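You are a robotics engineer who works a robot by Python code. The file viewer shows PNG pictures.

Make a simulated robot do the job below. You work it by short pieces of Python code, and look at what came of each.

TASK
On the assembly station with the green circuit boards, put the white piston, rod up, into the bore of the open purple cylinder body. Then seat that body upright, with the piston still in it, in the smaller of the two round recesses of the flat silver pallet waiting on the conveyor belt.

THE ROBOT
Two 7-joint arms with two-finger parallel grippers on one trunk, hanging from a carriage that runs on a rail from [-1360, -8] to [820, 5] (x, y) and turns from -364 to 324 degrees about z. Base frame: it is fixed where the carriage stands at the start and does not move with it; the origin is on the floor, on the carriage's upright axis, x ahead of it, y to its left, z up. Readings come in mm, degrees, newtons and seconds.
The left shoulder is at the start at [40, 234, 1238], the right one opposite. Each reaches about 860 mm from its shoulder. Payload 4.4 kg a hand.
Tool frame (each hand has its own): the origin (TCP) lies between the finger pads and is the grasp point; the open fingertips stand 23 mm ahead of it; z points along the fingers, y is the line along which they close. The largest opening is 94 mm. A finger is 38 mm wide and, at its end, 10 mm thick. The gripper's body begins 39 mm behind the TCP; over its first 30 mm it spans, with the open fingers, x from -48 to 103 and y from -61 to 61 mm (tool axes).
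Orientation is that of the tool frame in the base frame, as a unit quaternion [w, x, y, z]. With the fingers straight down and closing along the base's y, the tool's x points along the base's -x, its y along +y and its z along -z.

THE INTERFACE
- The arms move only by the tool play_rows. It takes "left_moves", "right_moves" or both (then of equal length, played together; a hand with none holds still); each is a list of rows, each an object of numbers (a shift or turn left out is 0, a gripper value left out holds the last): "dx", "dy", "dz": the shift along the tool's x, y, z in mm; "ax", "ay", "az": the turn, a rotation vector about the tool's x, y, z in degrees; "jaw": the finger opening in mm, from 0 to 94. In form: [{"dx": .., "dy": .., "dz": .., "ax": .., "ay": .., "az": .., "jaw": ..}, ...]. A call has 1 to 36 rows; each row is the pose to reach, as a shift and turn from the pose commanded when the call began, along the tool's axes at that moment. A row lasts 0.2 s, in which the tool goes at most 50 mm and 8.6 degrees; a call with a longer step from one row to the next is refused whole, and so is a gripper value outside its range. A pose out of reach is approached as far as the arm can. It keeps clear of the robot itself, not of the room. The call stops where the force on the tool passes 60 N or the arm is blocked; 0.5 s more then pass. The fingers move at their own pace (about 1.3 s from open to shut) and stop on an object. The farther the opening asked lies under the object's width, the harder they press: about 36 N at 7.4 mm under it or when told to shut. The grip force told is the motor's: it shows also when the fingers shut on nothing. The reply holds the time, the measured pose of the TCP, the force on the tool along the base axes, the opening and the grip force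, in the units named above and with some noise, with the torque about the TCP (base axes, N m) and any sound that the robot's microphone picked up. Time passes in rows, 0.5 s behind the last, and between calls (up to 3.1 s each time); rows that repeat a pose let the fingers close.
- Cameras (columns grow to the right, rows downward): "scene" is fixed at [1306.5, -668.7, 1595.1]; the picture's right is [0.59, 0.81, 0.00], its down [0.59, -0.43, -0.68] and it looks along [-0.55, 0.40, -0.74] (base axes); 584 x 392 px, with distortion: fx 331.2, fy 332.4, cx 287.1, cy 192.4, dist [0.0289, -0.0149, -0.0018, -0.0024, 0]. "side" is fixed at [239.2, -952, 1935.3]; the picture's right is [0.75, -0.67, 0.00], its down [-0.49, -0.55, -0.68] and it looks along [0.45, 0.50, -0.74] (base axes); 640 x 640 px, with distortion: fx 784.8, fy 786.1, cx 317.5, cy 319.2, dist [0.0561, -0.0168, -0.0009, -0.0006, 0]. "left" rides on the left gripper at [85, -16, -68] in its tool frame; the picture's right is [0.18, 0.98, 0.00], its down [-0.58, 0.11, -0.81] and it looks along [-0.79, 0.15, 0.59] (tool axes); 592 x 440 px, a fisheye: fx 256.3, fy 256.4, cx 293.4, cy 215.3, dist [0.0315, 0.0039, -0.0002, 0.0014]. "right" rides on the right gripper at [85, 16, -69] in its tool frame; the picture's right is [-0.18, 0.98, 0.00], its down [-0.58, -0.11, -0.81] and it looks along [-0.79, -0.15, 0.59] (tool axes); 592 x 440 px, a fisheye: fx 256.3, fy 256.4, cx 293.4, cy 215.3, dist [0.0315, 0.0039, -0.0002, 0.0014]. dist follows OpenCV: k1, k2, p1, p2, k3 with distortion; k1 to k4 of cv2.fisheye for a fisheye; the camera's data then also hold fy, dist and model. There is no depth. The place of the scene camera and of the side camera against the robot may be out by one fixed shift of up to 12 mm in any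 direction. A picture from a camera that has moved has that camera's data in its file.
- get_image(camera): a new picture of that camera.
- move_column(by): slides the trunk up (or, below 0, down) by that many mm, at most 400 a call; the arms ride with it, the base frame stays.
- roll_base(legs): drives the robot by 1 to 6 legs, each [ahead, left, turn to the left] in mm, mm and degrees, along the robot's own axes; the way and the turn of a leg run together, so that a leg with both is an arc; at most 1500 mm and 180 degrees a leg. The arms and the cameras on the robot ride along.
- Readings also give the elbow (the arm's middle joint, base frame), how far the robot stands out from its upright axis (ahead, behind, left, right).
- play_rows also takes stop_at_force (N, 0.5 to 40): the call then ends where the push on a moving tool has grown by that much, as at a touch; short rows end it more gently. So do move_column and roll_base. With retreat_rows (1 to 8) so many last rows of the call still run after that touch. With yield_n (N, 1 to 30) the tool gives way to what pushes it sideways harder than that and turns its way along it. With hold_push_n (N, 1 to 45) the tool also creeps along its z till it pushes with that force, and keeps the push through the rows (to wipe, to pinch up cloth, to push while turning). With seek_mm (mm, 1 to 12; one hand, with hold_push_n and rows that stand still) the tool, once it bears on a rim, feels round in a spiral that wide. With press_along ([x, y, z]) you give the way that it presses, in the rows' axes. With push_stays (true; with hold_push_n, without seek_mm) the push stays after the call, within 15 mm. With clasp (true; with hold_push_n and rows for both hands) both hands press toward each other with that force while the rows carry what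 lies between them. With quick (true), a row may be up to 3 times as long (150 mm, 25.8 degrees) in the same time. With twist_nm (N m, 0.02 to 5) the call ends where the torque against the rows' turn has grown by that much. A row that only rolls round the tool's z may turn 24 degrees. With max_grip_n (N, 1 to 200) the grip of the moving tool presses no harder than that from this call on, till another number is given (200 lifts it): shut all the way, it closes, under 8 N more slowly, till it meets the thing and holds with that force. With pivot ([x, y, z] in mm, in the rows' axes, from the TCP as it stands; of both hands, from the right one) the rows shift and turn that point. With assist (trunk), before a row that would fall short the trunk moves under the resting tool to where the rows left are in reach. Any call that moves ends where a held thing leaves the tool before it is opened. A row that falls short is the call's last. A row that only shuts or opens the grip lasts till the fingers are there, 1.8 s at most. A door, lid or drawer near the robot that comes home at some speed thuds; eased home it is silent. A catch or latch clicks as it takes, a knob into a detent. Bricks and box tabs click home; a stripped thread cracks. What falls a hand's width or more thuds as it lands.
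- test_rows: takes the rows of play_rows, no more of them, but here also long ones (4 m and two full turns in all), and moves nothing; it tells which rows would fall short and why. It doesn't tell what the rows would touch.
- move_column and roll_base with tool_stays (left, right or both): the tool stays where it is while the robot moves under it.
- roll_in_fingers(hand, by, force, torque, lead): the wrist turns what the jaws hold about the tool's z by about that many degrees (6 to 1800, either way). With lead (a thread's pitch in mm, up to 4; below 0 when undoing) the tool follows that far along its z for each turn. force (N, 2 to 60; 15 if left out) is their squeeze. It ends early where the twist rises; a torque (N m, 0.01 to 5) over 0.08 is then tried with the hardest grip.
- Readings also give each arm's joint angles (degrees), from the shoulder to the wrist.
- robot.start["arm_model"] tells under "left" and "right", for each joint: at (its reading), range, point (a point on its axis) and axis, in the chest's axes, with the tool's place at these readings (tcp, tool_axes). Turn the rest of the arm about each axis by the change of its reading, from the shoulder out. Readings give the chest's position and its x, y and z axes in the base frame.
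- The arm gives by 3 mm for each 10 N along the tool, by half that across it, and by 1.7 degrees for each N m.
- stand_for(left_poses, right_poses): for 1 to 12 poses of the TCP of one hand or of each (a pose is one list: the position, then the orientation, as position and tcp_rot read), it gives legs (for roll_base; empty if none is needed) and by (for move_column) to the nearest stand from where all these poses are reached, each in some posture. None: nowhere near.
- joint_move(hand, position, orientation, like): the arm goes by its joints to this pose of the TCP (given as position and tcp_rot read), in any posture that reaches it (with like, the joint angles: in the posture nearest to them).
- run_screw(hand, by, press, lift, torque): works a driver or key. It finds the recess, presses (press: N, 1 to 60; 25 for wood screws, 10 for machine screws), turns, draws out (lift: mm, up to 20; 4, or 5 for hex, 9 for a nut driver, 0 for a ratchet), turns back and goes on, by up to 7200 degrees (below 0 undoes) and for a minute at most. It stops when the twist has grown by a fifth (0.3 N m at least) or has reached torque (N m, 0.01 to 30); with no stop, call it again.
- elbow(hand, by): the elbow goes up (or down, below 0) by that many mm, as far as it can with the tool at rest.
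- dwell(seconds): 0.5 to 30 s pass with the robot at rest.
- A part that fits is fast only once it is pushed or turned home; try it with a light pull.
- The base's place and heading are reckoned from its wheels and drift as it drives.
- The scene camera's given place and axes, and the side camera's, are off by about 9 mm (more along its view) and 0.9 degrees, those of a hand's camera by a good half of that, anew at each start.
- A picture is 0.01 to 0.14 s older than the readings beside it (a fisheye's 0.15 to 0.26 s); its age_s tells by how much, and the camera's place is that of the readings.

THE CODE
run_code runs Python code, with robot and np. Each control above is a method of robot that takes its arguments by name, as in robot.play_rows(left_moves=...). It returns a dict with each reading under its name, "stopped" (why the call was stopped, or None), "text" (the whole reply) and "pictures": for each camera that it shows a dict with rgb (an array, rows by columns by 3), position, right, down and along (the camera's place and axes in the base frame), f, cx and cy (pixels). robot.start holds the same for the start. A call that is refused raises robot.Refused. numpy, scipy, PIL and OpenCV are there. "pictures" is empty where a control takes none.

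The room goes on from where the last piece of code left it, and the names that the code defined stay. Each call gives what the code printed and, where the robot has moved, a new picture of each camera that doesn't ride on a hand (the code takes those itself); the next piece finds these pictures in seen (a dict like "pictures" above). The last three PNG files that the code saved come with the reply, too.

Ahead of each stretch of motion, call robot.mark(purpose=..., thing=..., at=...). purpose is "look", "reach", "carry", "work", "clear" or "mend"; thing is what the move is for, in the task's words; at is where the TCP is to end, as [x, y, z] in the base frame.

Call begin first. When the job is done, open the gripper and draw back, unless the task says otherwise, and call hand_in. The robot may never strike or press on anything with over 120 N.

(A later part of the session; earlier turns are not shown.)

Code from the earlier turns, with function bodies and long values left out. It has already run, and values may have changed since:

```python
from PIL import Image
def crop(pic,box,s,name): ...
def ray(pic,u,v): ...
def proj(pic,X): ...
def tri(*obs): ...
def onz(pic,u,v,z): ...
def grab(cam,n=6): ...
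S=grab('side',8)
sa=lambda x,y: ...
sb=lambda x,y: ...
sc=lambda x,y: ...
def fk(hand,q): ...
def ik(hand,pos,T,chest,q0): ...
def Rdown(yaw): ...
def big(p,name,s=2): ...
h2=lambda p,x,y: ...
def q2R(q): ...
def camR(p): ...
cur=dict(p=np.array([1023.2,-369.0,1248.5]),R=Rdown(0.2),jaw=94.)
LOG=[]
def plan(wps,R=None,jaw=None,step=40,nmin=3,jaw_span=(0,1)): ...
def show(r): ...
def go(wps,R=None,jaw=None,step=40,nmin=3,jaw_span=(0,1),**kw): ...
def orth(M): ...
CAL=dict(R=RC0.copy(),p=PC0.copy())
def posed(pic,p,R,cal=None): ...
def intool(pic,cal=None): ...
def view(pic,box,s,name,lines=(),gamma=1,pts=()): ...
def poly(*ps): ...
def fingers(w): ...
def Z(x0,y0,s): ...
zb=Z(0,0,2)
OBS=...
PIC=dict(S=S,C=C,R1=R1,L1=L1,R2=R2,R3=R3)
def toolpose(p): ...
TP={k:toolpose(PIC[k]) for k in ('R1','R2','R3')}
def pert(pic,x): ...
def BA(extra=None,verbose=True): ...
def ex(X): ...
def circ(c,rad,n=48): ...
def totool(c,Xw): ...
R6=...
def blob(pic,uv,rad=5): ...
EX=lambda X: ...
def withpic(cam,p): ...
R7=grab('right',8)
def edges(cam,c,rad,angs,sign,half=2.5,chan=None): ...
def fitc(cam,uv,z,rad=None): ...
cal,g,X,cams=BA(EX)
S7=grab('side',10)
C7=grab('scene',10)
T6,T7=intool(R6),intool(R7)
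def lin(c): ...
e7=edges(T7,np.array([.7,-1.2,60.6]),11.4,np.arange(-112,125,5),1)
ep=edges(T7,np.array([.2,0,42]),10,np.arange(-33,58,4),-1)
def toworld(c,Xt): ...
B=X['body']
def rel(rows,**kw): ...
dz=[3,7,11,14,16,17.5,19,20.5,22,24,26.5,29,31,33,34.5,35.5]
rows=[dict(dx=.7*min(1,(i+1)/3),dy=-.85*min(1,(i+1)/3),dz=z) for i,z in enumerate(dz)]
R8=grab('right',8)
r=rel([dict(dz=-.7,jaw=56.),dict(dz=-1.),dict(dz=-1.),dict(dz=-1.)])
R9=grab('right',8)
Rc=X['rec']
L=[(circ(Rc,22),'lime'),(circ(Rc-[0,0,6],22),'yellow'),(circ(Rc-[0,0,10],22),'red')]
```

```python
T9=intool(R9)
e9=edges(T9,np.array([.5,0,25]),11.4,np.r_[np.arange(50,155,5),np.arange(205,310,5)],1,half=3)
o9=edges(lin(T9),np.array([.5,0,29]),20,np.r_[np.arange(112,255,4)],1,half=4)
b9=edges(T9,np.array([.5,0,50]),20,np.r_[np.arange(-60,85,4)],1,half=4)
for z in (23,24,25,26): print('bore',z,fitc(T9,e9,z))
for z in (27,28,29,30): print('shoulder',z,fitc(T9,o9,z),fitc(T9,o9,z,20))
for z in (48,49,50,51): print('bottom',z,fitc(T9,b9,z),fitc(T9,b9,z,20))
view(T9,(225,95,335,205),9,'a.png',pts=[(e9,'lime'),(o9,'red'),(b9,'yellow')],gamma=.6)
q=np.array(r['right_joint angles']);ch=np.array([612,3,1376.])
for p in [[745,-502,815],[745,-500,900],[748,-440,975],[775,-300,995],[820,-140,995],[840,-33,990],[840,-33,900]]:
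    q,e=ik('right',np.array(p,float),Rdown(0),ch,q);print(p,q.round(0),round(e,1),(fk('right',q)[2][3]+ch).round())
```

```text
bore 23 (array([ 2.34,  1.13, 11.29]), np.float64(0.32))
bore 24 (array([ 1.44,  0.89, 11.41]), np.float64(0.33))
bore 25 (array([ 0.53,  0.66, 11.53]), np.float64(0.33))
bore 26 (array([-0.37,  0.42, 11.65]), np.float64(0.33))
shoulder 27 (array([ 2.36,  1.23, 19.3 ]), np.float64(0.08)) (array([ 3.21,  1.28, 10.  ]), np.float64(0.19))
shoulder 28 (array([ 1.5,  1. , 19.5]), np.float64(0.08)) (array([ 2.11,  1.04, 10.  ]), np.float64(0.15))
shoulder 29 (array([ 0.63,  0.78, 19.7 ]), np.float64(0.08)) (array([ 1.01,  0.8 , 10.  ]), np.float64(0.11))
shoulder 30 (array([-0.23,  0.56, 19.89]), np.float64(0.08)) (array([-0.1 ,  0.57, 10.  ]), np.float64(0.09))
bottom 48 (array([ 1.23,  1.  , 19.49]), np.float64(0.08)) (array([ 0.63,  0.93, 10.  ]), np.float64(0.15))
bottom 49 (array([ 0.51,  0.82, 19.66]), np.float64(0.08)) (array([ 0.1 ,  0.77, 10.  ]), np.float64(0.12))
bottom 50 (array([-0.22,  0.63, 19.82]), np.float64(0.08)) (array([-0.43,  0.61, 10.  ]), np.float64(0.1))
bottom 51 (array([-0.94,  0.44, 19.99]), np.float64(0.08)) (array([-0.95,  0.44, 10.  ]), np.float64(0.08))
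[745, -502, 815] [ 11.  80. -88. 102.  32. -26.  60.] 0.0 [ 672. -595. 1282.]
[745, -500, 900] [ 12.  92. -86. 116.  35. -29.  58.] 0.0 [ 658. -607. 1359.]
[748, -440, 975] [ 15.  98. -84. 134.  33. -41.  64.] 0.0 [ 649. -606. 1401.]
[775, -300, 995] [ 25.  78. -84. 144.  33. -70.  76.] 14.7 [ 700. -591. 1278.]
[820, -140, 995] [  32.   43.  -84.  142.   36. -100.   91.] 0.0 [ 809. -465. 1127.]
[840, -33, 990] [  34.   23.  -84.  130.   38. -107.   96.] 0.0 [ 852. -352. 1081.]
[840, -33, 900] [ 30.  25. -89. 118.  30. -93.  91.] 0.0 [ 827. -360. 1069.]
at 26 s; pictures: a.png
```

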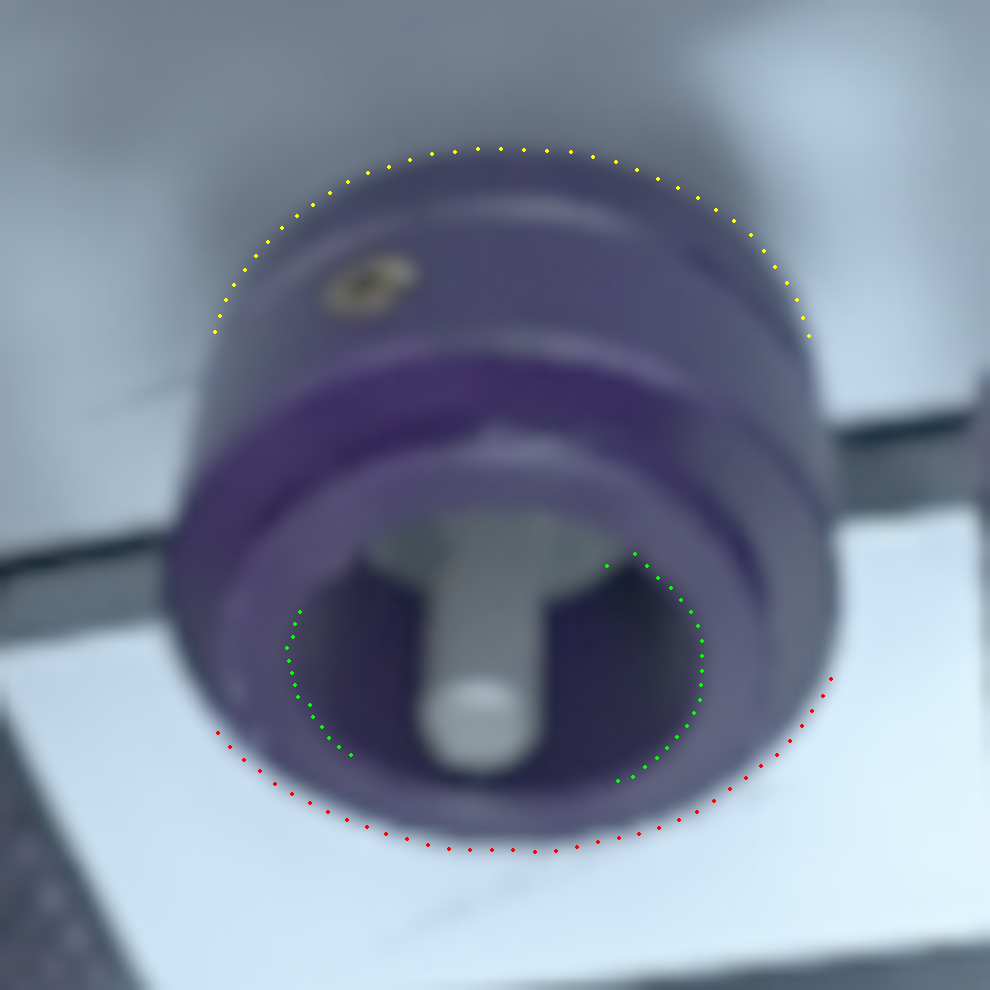

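```python
robot.mark(purpose='reach',thing='purple cylinder body',at=(cur['p']+cur['R']@[.3,.6,14]).tolist())
rows=[dict(dx=.3*e,dy=.6*e,dz=14*e) for e in (.15,.5,.85,1.)]+[dict(dx=.3,dy=.6,dz=14.,jaw=0.)]
r=rel(rows,max_grip_n=25);cur['jaw']=0
R10=grab('right',8);T10=intool(R10)
view(T10,(190,100,380,240),6,'a.png',fingers(40)+[(circ([0,0,11],11.4),'lime'),(circ([0,0,15],20),'red'),(circ([0,0,35.3],20),'yellow')],gamma=.6)
q=np.array(r['right_joint angles']);ch=np.array([612,3,1546.])
for p in [[745,-502,985],[750,-400,985],[780,-250,985],[820,-110,985],[840,-33,985],[840,-33,900]]:
    q,e=ik('right',np.array(p,float),Rdown(0),ch,q);print(p,q.round(0),round(e,1),(fk('right',q)[2][3]+ch).round())
```

```text
stopped None pos [744.9, -502.0, 814.3] cmd [ 744.9 -501.5  815. ] rot [-0.001, -0.002, 1.0, 0.0] F [0.5, -0.2, 0.6] T [0.01, 0.02, -0.01] w 38.7 g 23.9 q [10.8, 80.0, -87.5, 101.9, 32.2, -25.6, 59.8] elbow [670.1, -591.6, 1280.4] chest [612.2, 3.4, 1376.0]
[745, -502, 985] [ 11.  80. -87. 102.  32. -26.  60.] 0.0 [ 671. -595. 1452.]
[750, -400, 985] [  9.  73. -85. 112.  22. -42.  72.] 0.0 [ 677. -581. 1410.]
[780, -250, 985] [ 13.  55. -84. 117.  20. -64.  77.] 0.0 [ 708. -522. 1314.]
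[820, -110, 985] [ 17.  34. -83. 111.  22. -79.  80.] 0.0 [ 754. -418. 1236.]
[840, -33, 985] [ 20.  23. -83. 104.  22. -84.  81.] 0.0 [ 776. -347. 1211.]
[840, -33, 900] [ 18.  18. -85.  86.  20. -70.  77.] 0.0 [ 765. -320. 1199.]
at 28 s; pictures: scene, side, a.png
```

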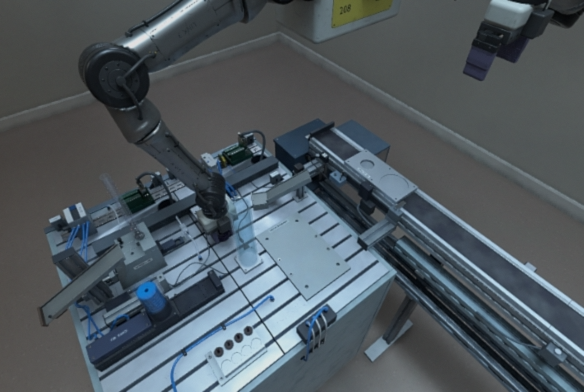

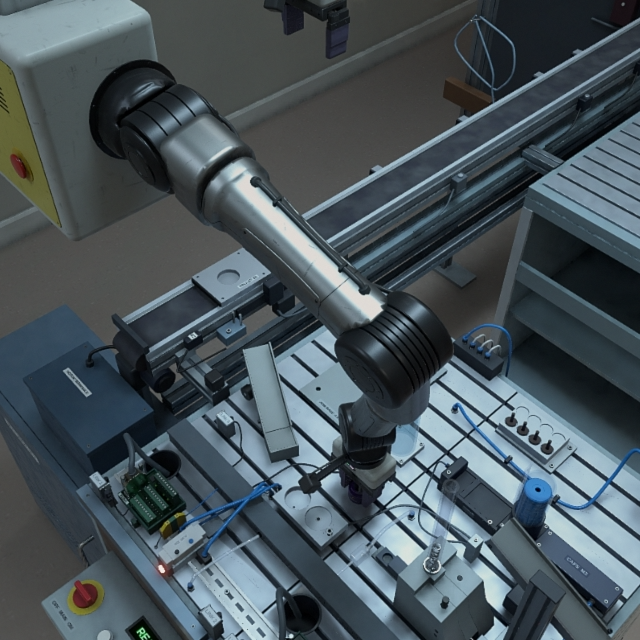

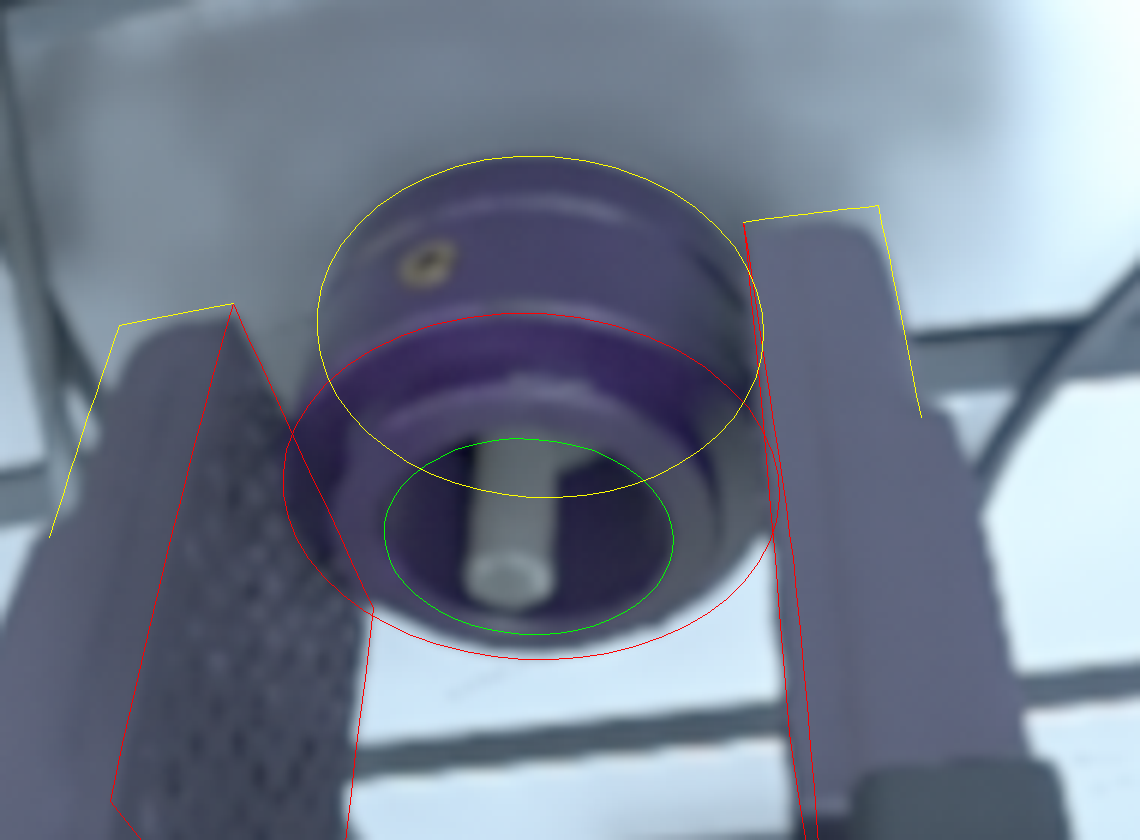

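```python
robot.mark(purpose='carry',thing='purple cylinder body with the piston',at=[840,-33.4,985])
r=robot.move_column(by=175);cur['p']=cur['p']+[0,0,175];show(r)
wps=[[750,-400,992],[780,-250,992],[820,-110,990],[840,-33.4,985]]
t=robot.test_rows(right_moves=plan(wps,step=40)[0])['text'];print(t)
if t.startswith('every') and r['stopped'] is None and r['right_width']>36:
    r=go(wps,step=40)
    R11=grab('right',8);PIC['R11']=R11;TP['R11']=toolpose(R11);print(TP['R11'][0])
    big(R11,'a.png')
    view(posed(R11,*TP['R11']),(190,20,380,220),5,'b.png',[(circ(X['rec'],22),'lime')]+[(circ(X[n],2),'red') for n in ('p1','p2','p3','p4')],gamma=1)
```

```text
stopped None pos [745.1, -500.9, 988.9] cmd [ 744.9 -501.5  990. ] rot [-0.001, -0.002, 1.0, 0.0] F [0.3, 0.3, -0.1] T [0.0, 0.0, -0.01] w 38.6 g 23.5 q [10.8, 79.9, -87.6, 101.9, 32.0, -25.6, 60.0] elbow [675.1, -596.4, 1455.5] chest [612.4, 2.9, 1550.0]
every row is in reach
stopped None pos [840.0, -33.1, 984.3] cmd [840.  -33.4 985. ] rot [-0.001, -0.002, 1.0, -0.001] F [0.0, -0.4, -0.8] T [-0.01, -0.04, 0.01] w 38.6 g 23.6 q [18.7, 22.5, -82.3, 102.6, 21.7, -83.2, 79.5] elbow [771.2, -344.8, 1213.0] chest [612.4, 2.8, 1550.5]
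[839.74717331 -32.01882762 983.4482491 ]
at 35 s; pictures: scene, side, a.png, b.png
```

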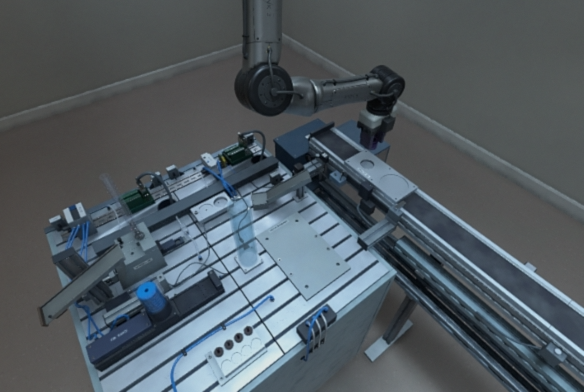

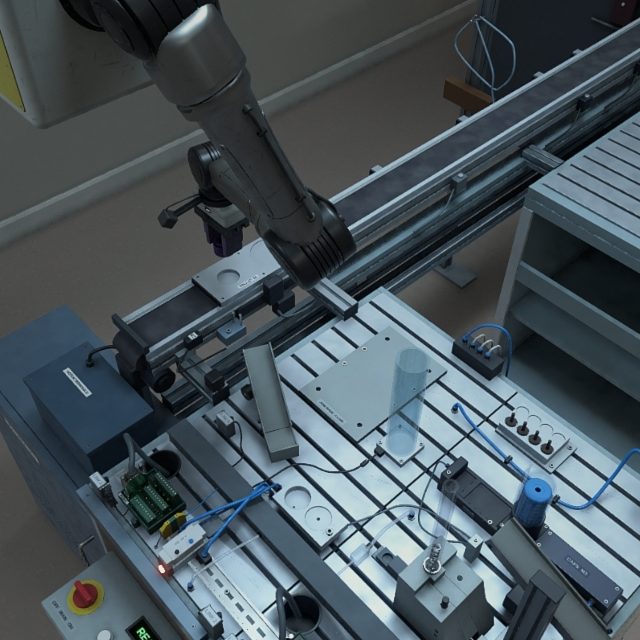

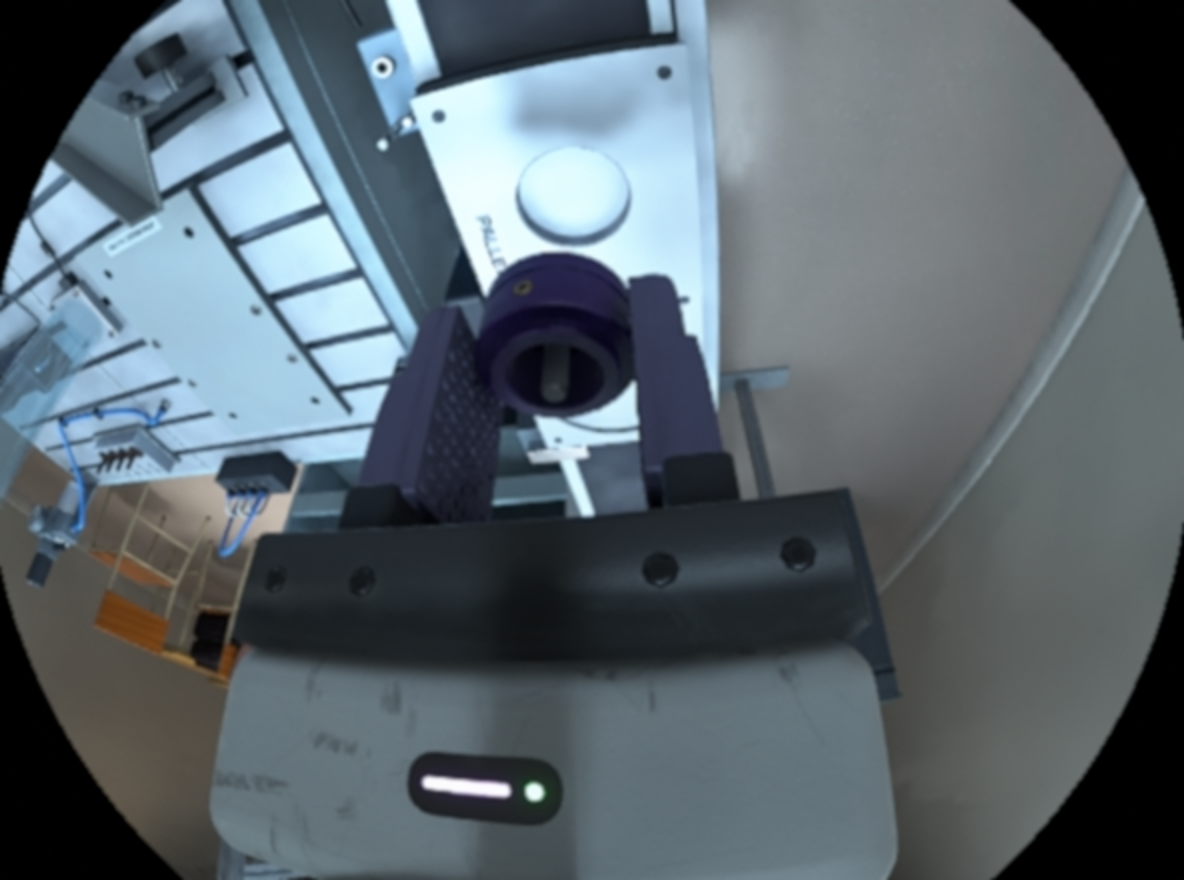

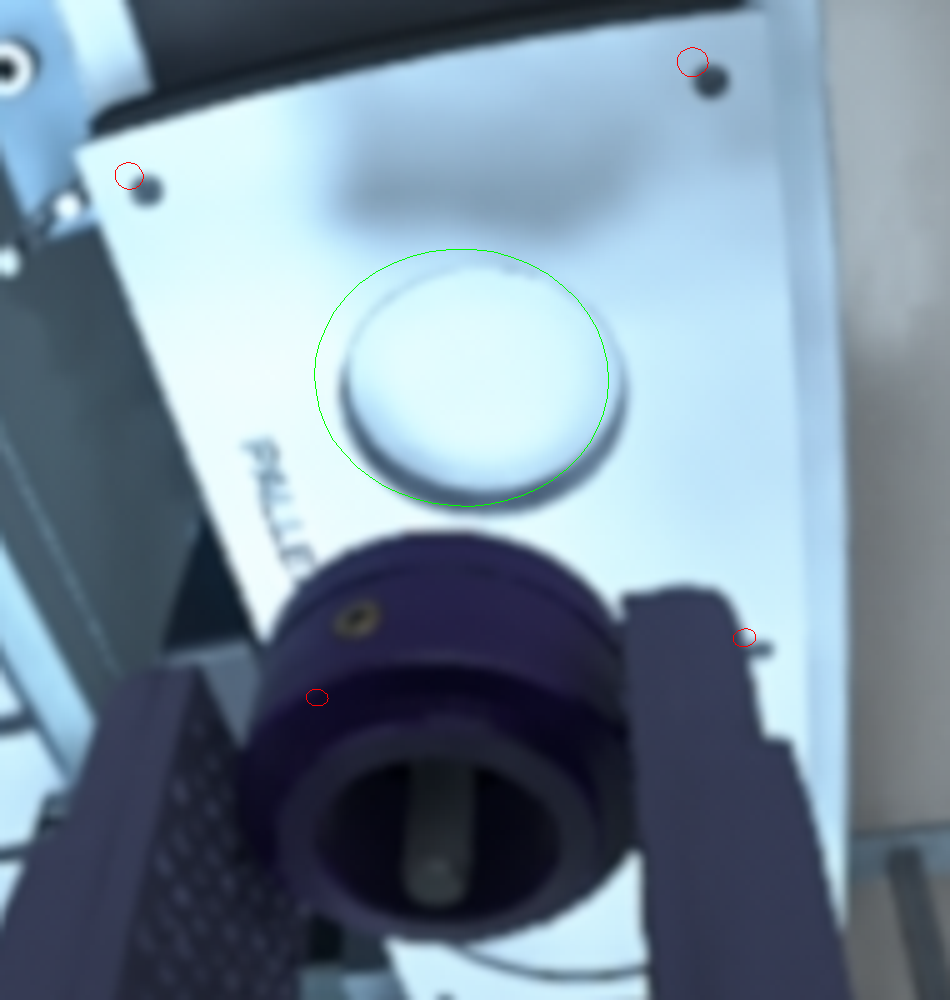

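```python
z11=Z(190,20,5)
T11=intool(R11)
c0=onz(T11,*z11(484,391),107.5);print(c0)
er=edges(T11,c0,21.6,np.arange(85,285,4),1,half=2);f=fitc(T11,er,107.5);print(f)
OBS['R11']=dict(rec=proj(T11,np.r_[f[0][:2],107.5])[0],p1=blob(R11,z11(146,190),6),p2=blob(R11,z11(711,81),6),p4=z11(761,650),p5=blob(R11,zb(558,440),3),h1=blob(R11,zb(189,232),5),h2=blob(R11,zb(108,274),4),h3=blob(R11,zb(315,400),4),h4=blob(R11,zb(233,415),4))
for v in ('S','L1','R1','C'):
    for n in OBS[v]:
        if n[0]=='h': OBS[v][n]=blob(PIC[v],OBS[v][n],3.5)
cal,g,X,cams=BA(EX);CAL.update(cal)
print('recess in tool',totool(cams['R11'],X['rec']))
T11=intool(R11)
b11=edges(T11,np.array([0,0,35.3]),20,np.r_[np.arange(-40,60,4)],1,half=4);print(fitc(T11,b11,35.3),fitc(T11,b11,35.3,19.7))
o11=edges(T11,np.array([0,0,15]),20,np.r_[np.arange(120,200,4)],1,half=4);print(fitc(T11,o11,15),fitc(T11,o11,15,19.7))
view(T11,(190,20,380,220),5,'b.png',[(circ(totool(cams['R11'],X['rec']),21.5),'lime'),(circ([0,0,11],11.4),'lime'),(circ([0,0,15],20),'red'),(circ([0,0,35.3],20),'yellow')],pts=[(er,'red')],gamma=.8)
```

```text
[ -2.37286207   1.88089734 107.5       ]
(array([-3.19,  1.66, 21.81]), np.float64(0.11))
cost 32.75680258027638 320 cal [ 1.62  7.23 -1.41 -0.05  0.44 -0.31] [0.82 0.33 1.22 0.09 0.13 0.11] g [-1.23  0.66  0.09 -9.56 -5.93 -3.58 -1.89]
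S [-1.19  0.02 -0.21 -0.1  -0.2  -0.28] max big 0.64
C [  1.62  -3.41 -13.8   -0.6   -0.19   0.04] max big 0.58
R1 [-0.04 -0.29 -0.26  0.22  0.03  0.1 ] max body 0.56
L1 [-0.3   0.27  1.46 -0.53 -0.09  0.07] max h2 0.27
R2 [ 0.26  0.05  0.21 -0.01 -0.1   0.06] max w 0.37
R3 [-0.23 -0.72  0.12 -0.06  0.03 -0.05] max d1t 0.48
R4 [ 0.13 -0.11 -0.93 -0.02 -0.01  0.09] max d4t 0.21
R6 [-0.02  0.43  0.58  0.13 -0.03 -0.03] max h1 0.22
R7 [ 0.36  1.4  -0.15 -0.    0.04  0.  ] max h3 0.29
R11 [-0.63 -0.43 -0.06 -0.06  0.09 -0.06] max h1 0.29
big [949.7 -31.6 875.7] [1.8 1.8 1.6]
body [ 746.  -501.   801.5] [1.  0.7 1.6]
d1 [1029.2 -586.1  805.6] [1.  0.6 1.5]
d1t [1029.2 -586.   828. ] [1.  0.6 1.5]
d2 [1029.6 -611.1  805.5] [1.  0.7 1.5]
d3 [1029.7 -636.4  805.6] [1.  0.7 1.5]
d3t [1029.6 -636.4  827.9] [1.  0.7 1.5]
d4 [1029.8 -661.8  805.6] [1.  0.8 1.5]
d4t [1029.7 -661.7  827.9] [1.  0.8 1.5]
fx [ 652.2 -501.5  807.4] [1.2 0.9 2. ]
h1 [ 835.3 -298.8  787.9] [1.  0.7 1.4]
h2 [ 835.9 -406.6  787.8] [1.  0.6 1.4]
h3 [1017.1 -298.2  788.3] [1.1 0.7 1.5]
h4 [1017.8 -406.1  788.2] [1.  0.7 1.4]
p1 [799.1 -70.3 876. ] [1.1 0.7 1.5]
p2 [798.7   7.3 876.2] [1.2 0.8 1.6]
p3 [899.  -70.4 876.1] [1.4 1.  1.6]
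p4 [898.4   7.7 876. ] [1.4 0.8 1.6]
p5 [991.6 -69.8 876.2] [1.4 0.8 1.5]
p6 [991.4   8.  876.1] [1.6 1.1 1.6]
rec [842.2 -31.3 875.6] [1.2 0.7 1.6]
tube [ 861.3 -483.2 1015.9] [1.9 1.1 2.3]
w [1062.4 -585.8  805.4] [1.  0.6 1.6]
wt [1062.4 -585.8  828. ] [1.  0.6 1.5]
recess in tool [ -3.39737709   1.45876174 107.76561628]
(array([ 0.25, -0.24, 19.74]), np.float64(0.08)) (array([ 0.3 , -0.23, 10.  ]), np.float64(0.09))
(array([ 2.42, -1.51, 21.13]), np.float64(0.27)) (array([ 1.07, -0.84, 10.  ]), np.float64(0.3))
at 35 s; pictures: b.png
```

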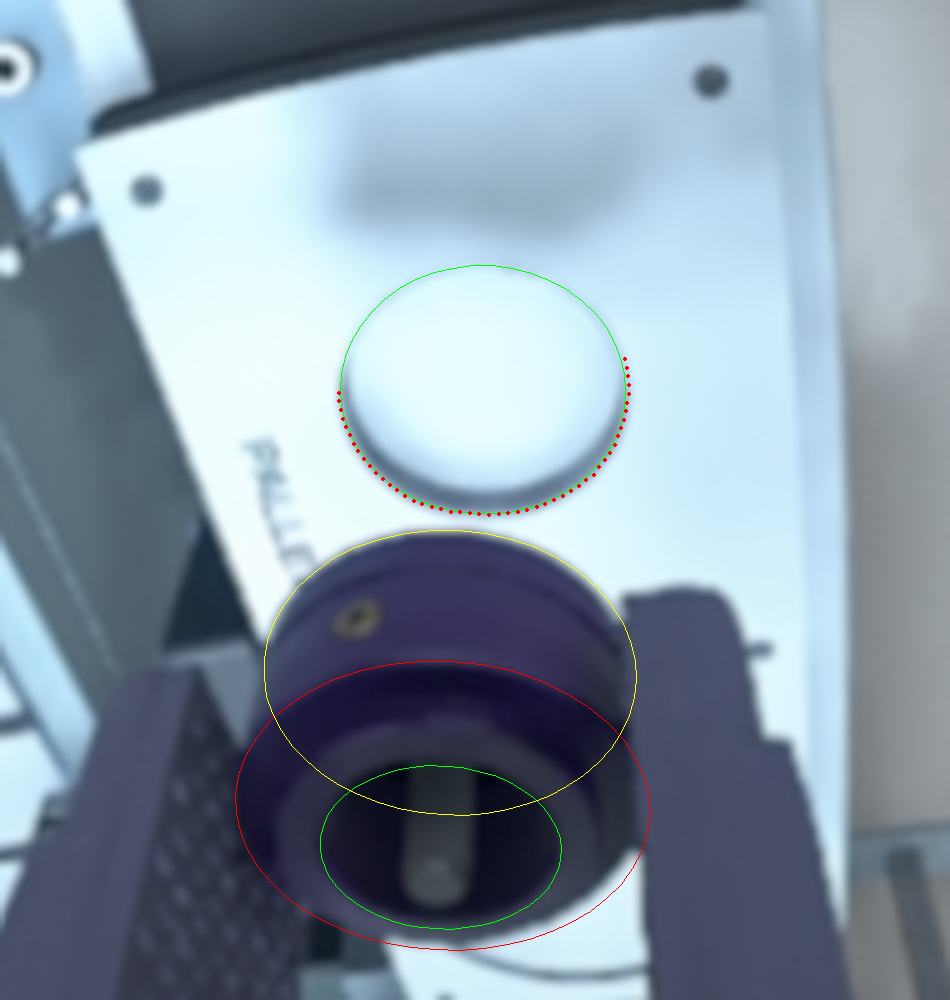

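```python
tgt=cur['p']+cur['R']@[-3.5,1.7,62]
robot.mark(purpose='carry',thing='purple cylinder body with the piston',at=tgt.tolist())
r=go([tgt],step=22)
R12=grab('right',8);PIC['R12']=R12;TP['R12']=toolpose(R12);print(TP['R12'][0])
c=posed(R12,*TP['R12'])
OBS['R12']={n:blob(R12,proj(c,X[n])[0],rad) for n,rad in (('p1',9),('p2',9),('h1',5),('h3',4))}
cal,g,X,cams=BA(EX,False);CAL.update(cal)
for n in OBS['R12']: print(n,OBS['R12'][n].round(1),(proj(cams['R12'],X[n])[0]-OBS['R12'][n]).round(2))
rt=totool(cams['R12'],X['rec']);print('recess in tool',totool(cams['R11'],X['rec']),rt)
T12=intool(R12)
b12=edges(T12,np.array([0,0,35.3]),20,np.r_[np.arange(-40,60,4)],1,half=3);print(fitc(T12,b12,35.3),fitc(T12,b12,35.3,19.7))
view(T12,(170,50,380,230),5,'b.png',[(circ(rt,21.6),'lime')],pts=[(np.array(list(OBS['R12'].values())),'red')],gamma=.8);big(R12,'a.png')
```

```text
stopped None pos [843.6, -31.3, 921.6] cmd [843.5 -31.7 923. ] rot [-0.001, -0.002, 1.0, 0.0] F [0.2, 0.0, -0.4] T [-0.01, 0.01, 0.02] w 38.6 g 23.4 q [17.6, 19.2, -83.5, 89.3, 20.6, -73.3, 77.1] elbow [769.0, -327.4, 1204.8] chest [612.4, 2.9, 1550.0]
[844.15628879 -31.63056324 921.16211661]
p1 [187.5  89.9] [-0.07  0.01]
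p2 [345.7  58.2] [0.07 0.02]
h1 [ 67.3 141.7] [-0.23  0.02]
h3 [144.  227.5] [ 0.07 -0.05]
recess in tool [ -3.45737513   1.39458752 107.95421173] [ 1.32509873  0.77421226 46.65868343]
(array([ 0.84, -0.11, 19.38]), np.float64(0.07)) (array([ 0.5 , -0.21, 10.  ]), np.float64(0.07))
at 36 s; pictures: scene, side, b.png, a.png
```

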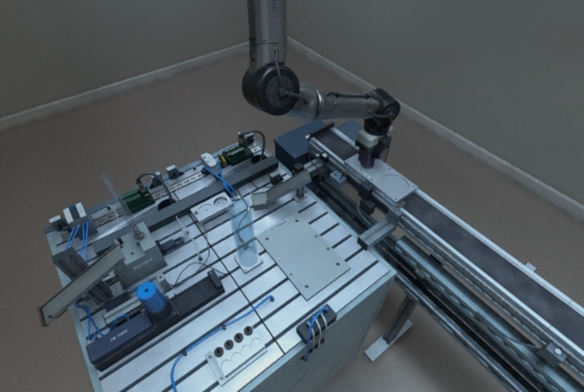

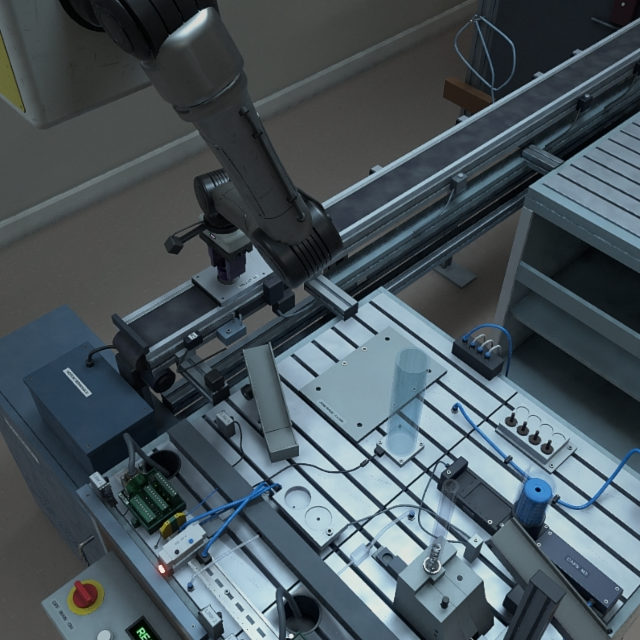

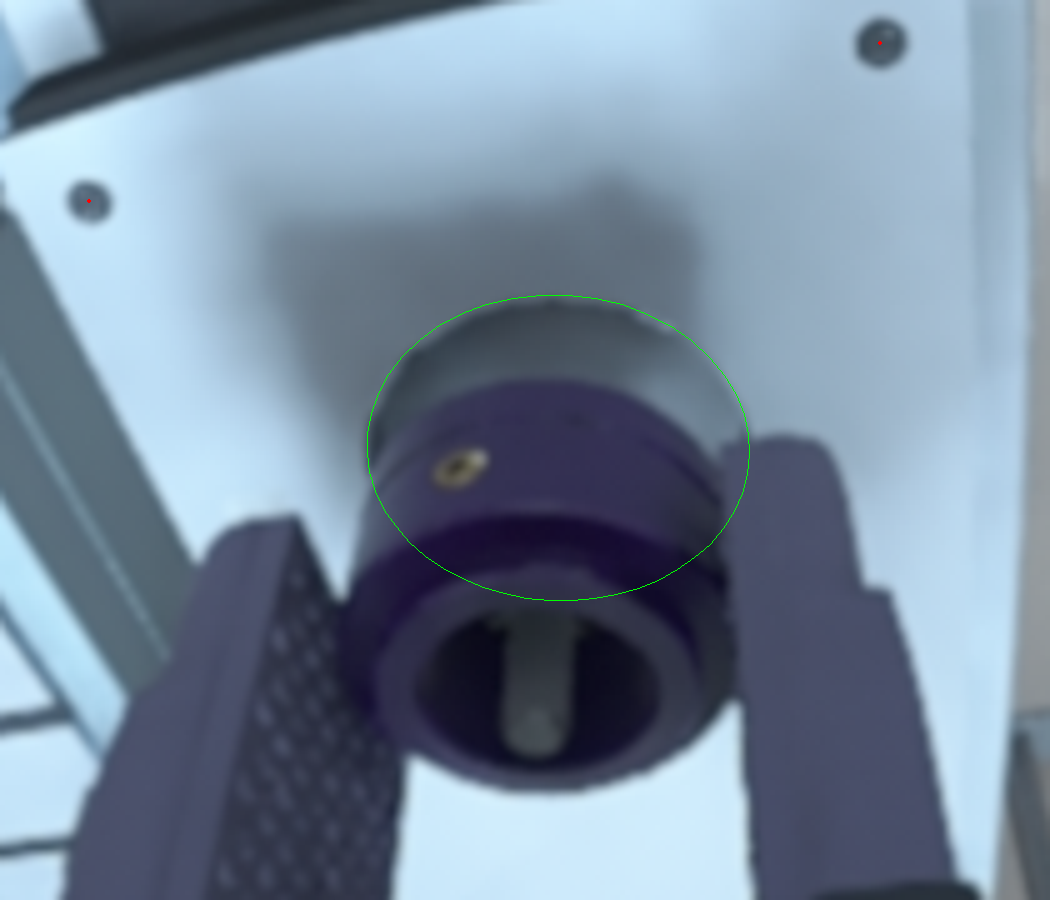

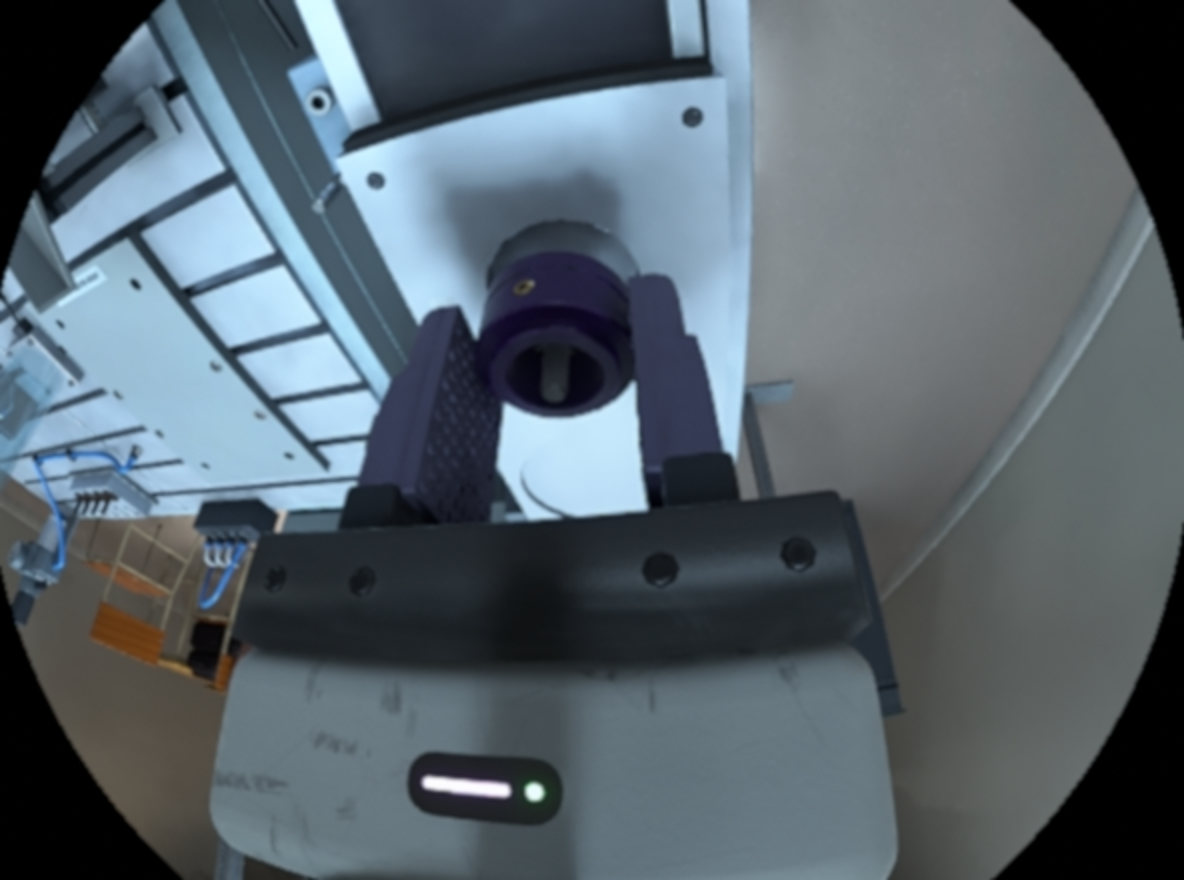

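```python
dz=[2,5,8,10,11.5,13,14.5,16,17.5,19,20,21,22,23,24]
rows=[dict(dx=.8*min(1,(i+1)/3),dy=.85*min(1,(i+1)/3),dz=float(z)) for i,z in enumerate(dz)]
robot.mark(purpose='carry',thing='purple cylinder body with the piston',at=(cur['p']+cur['R']@[.8,.85,21.5]).tolist())
r=rel(rows,stop_at_force=4)
R13=grab('right',8);PIC['R13']=R13;TP['R13']=toolpose(R13);print(TP['R13'][0])
c=posed(R13,*TP['R13'])
OBS['R13']={n:blob(R13,proj(c,X[n])[0],rad) for n,rad in (('p1',10),('p2',10),('h1',5),('h3',4))}
cal,g,X,cams=BA(EX,False);CAL.update(cal)
rt=totool(cams['R13'],X['rec']);print('recess in tool',rt)
view(intool(R13),(170,60,380,240),5,'b.png',[(circ(rt,21.6),'lime'),(circ([0.3,-.2,11],11.4),'red')],gamma=.7);big(R13,'a.png')
```

```text
stopped stopped in row 13 (right hand): the force on the tool changed by as much as was asked; the commanded pose now lies on the row's line, as far along as the tool got pos [842.6, -31.5, 904.8] cmd [842.7 -30.8 899. ] rot [-0.001, -0.002, 1.0, -0.001] F [0.5, -0.7, 0.5] T [-0.01, 0.0, 0.03] w 38.6 g 23.2 q [17.0, 18.1, -83.4, 85.3, 20.3, -70.5, 76.2] elbow [763.4, -317.9, 1203.8] chest [612.4, 2.8, 1550.0]
[843.68417972 -32.1286363  903.41817028]
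recess in tool [ 0.92923974  0.22041564 27.74213812]
at 39 s; pictures: scene, side, b.png, a.png
```

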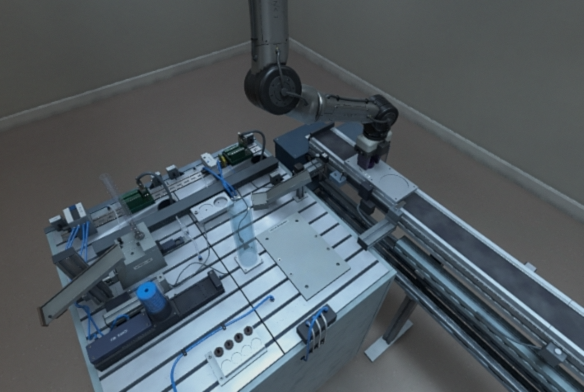

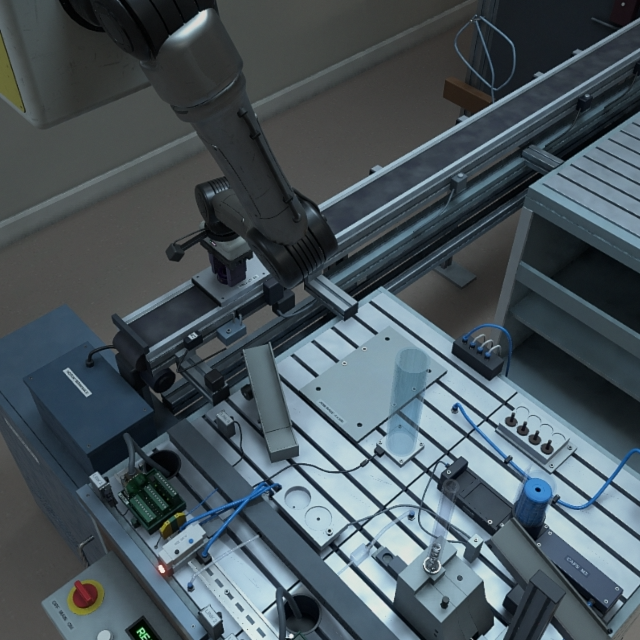

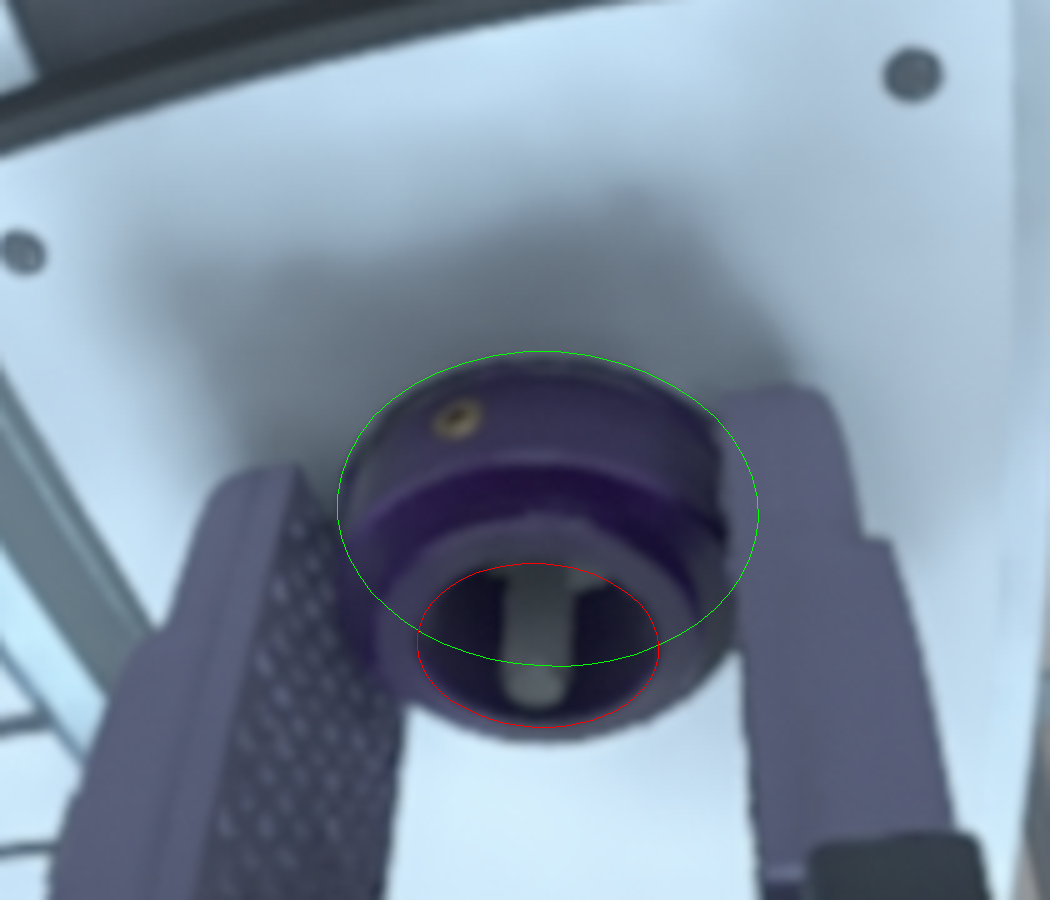

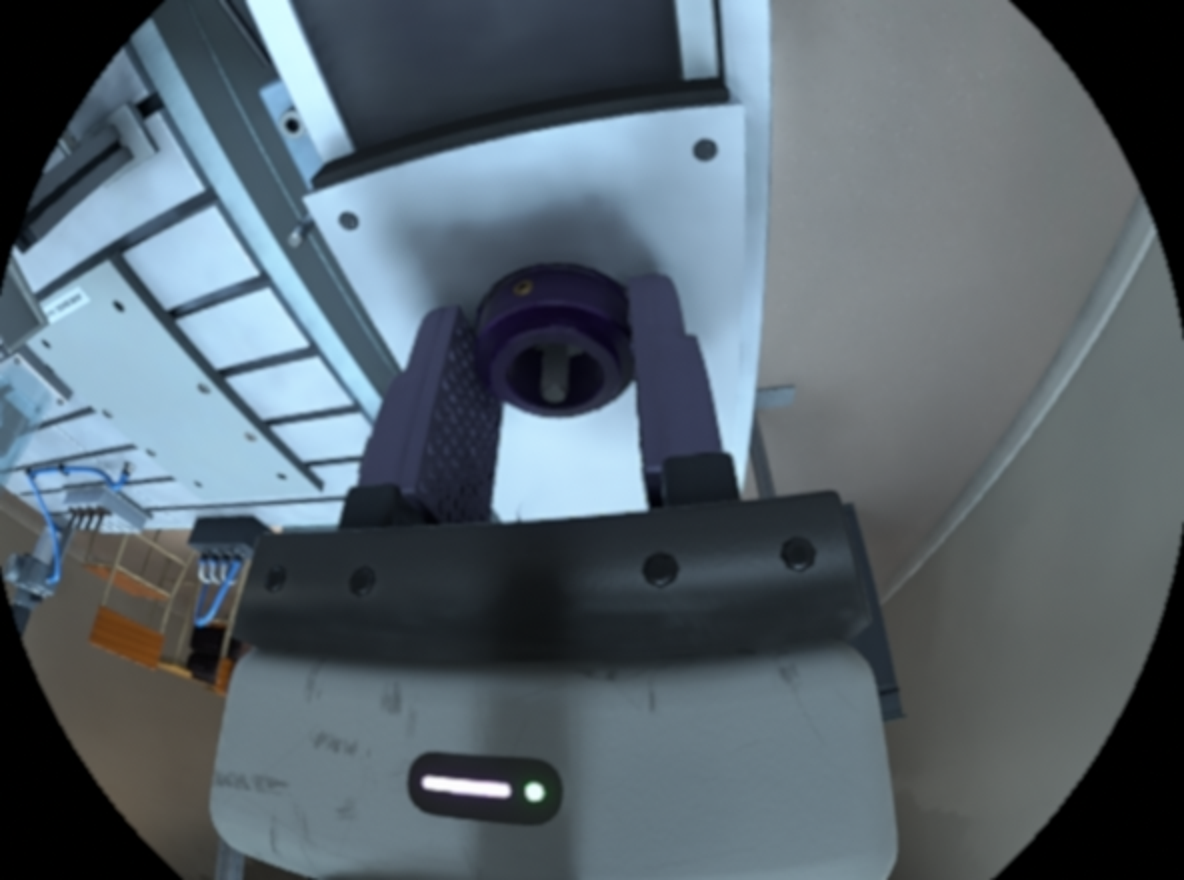

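```python
cur['p']=np.array([843,-31.5,904.3])
robot.mark(purpose='clear',thing='purple cylinder body with the piston',at=[843,-31.5,1024])
rows=[dict(jaw=64.)]+plan([[843,-31.5,1024]],step=32)[0]
r=rel(rows)
R14=grab('right',8);S14=grab('side',8);C14=grab('scene',6)
PIC['R14']=R14;TP['R14']=toolpose(R14)
view(R14,(220,30,350,140),8,'a.png',gamma=.7)
view(S14,(190,235,290,315),10,'b.png',gamma=.8)
im=np.concatenate([S['rgb'][320:640,230:640],S14['rgb'][320:640,230:640]],1);Image.fromarray(im).resize((1476,576),Image.BICUBIC).save('c.png')
print(r['text'])
```

```text
stopped None pos [844.4, -31.2, 1023.5] cmd [ 843.   -31.5 1024. ] rot [-0.001, -0.002, 1.0, 0.0] F [-0.4, 0.0, 0.5] T [-0.02, 0.04, 0.0] w 63.7 g 0.2 q [20.0, 23.2, -80.9, 109.2, 23.4, -89.4, 80.5] elbow [779.2, -348.6, 1218.6] chest [612.4, 2.8, 1549.9]
time_s: 41.3
left_position: [1060.0, -35.1, 1478.7]
left_tcp_rot: [-0.001, -0.002, 1.0, 0.0]
left_ft_force: [0.1, 0.3, -0.5]
left_wrist_torque: [0.01, 0.01, 0.02]
left_width: 94.1
left_grasp_force: 0.1
left_joint angles: [80.9, 7.6, -64.5, 100.1, 84.7, -115.3, 89.3]
left_elbow: [1023.0, 257.7, 1502.5]
right_position: [844.4, -31.2, 1023.5]
right_tcp_rot: [-0.001, -0.002, 1.0, 0.0]
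right_ft_force: [-0.4, 0.0, 0.5]
right_wrist_torque: [-0.02, 0.04, 0.0]
right_width: 63.7
right_grasp_force: 0.2
right_joint angles: [20.0, 23.2, -80.9, 109.2, 23.4, -89.4, 80.5]
right_elbow: [779.2, -348.6, 1218.6]
right joints allow a turn about the tool's z of: [150.0, -310.0]
trunk travel left (down, up): [-688.0, 82.0]
robot x, y, heading: [612.8, 1.1, 0.3]
stands out: [500.0, 94.0, 322.0, 418.0]
chest position: [612.4, 2.8, 1549.9]
chest axes: [[1.0, 0.0028, 0.0], [-0.0028, 1.0, 0.0], [0.0, 0.0, 1.0]]
at 41 s; pictures: scene, side, a.png, b.png, c.png
```

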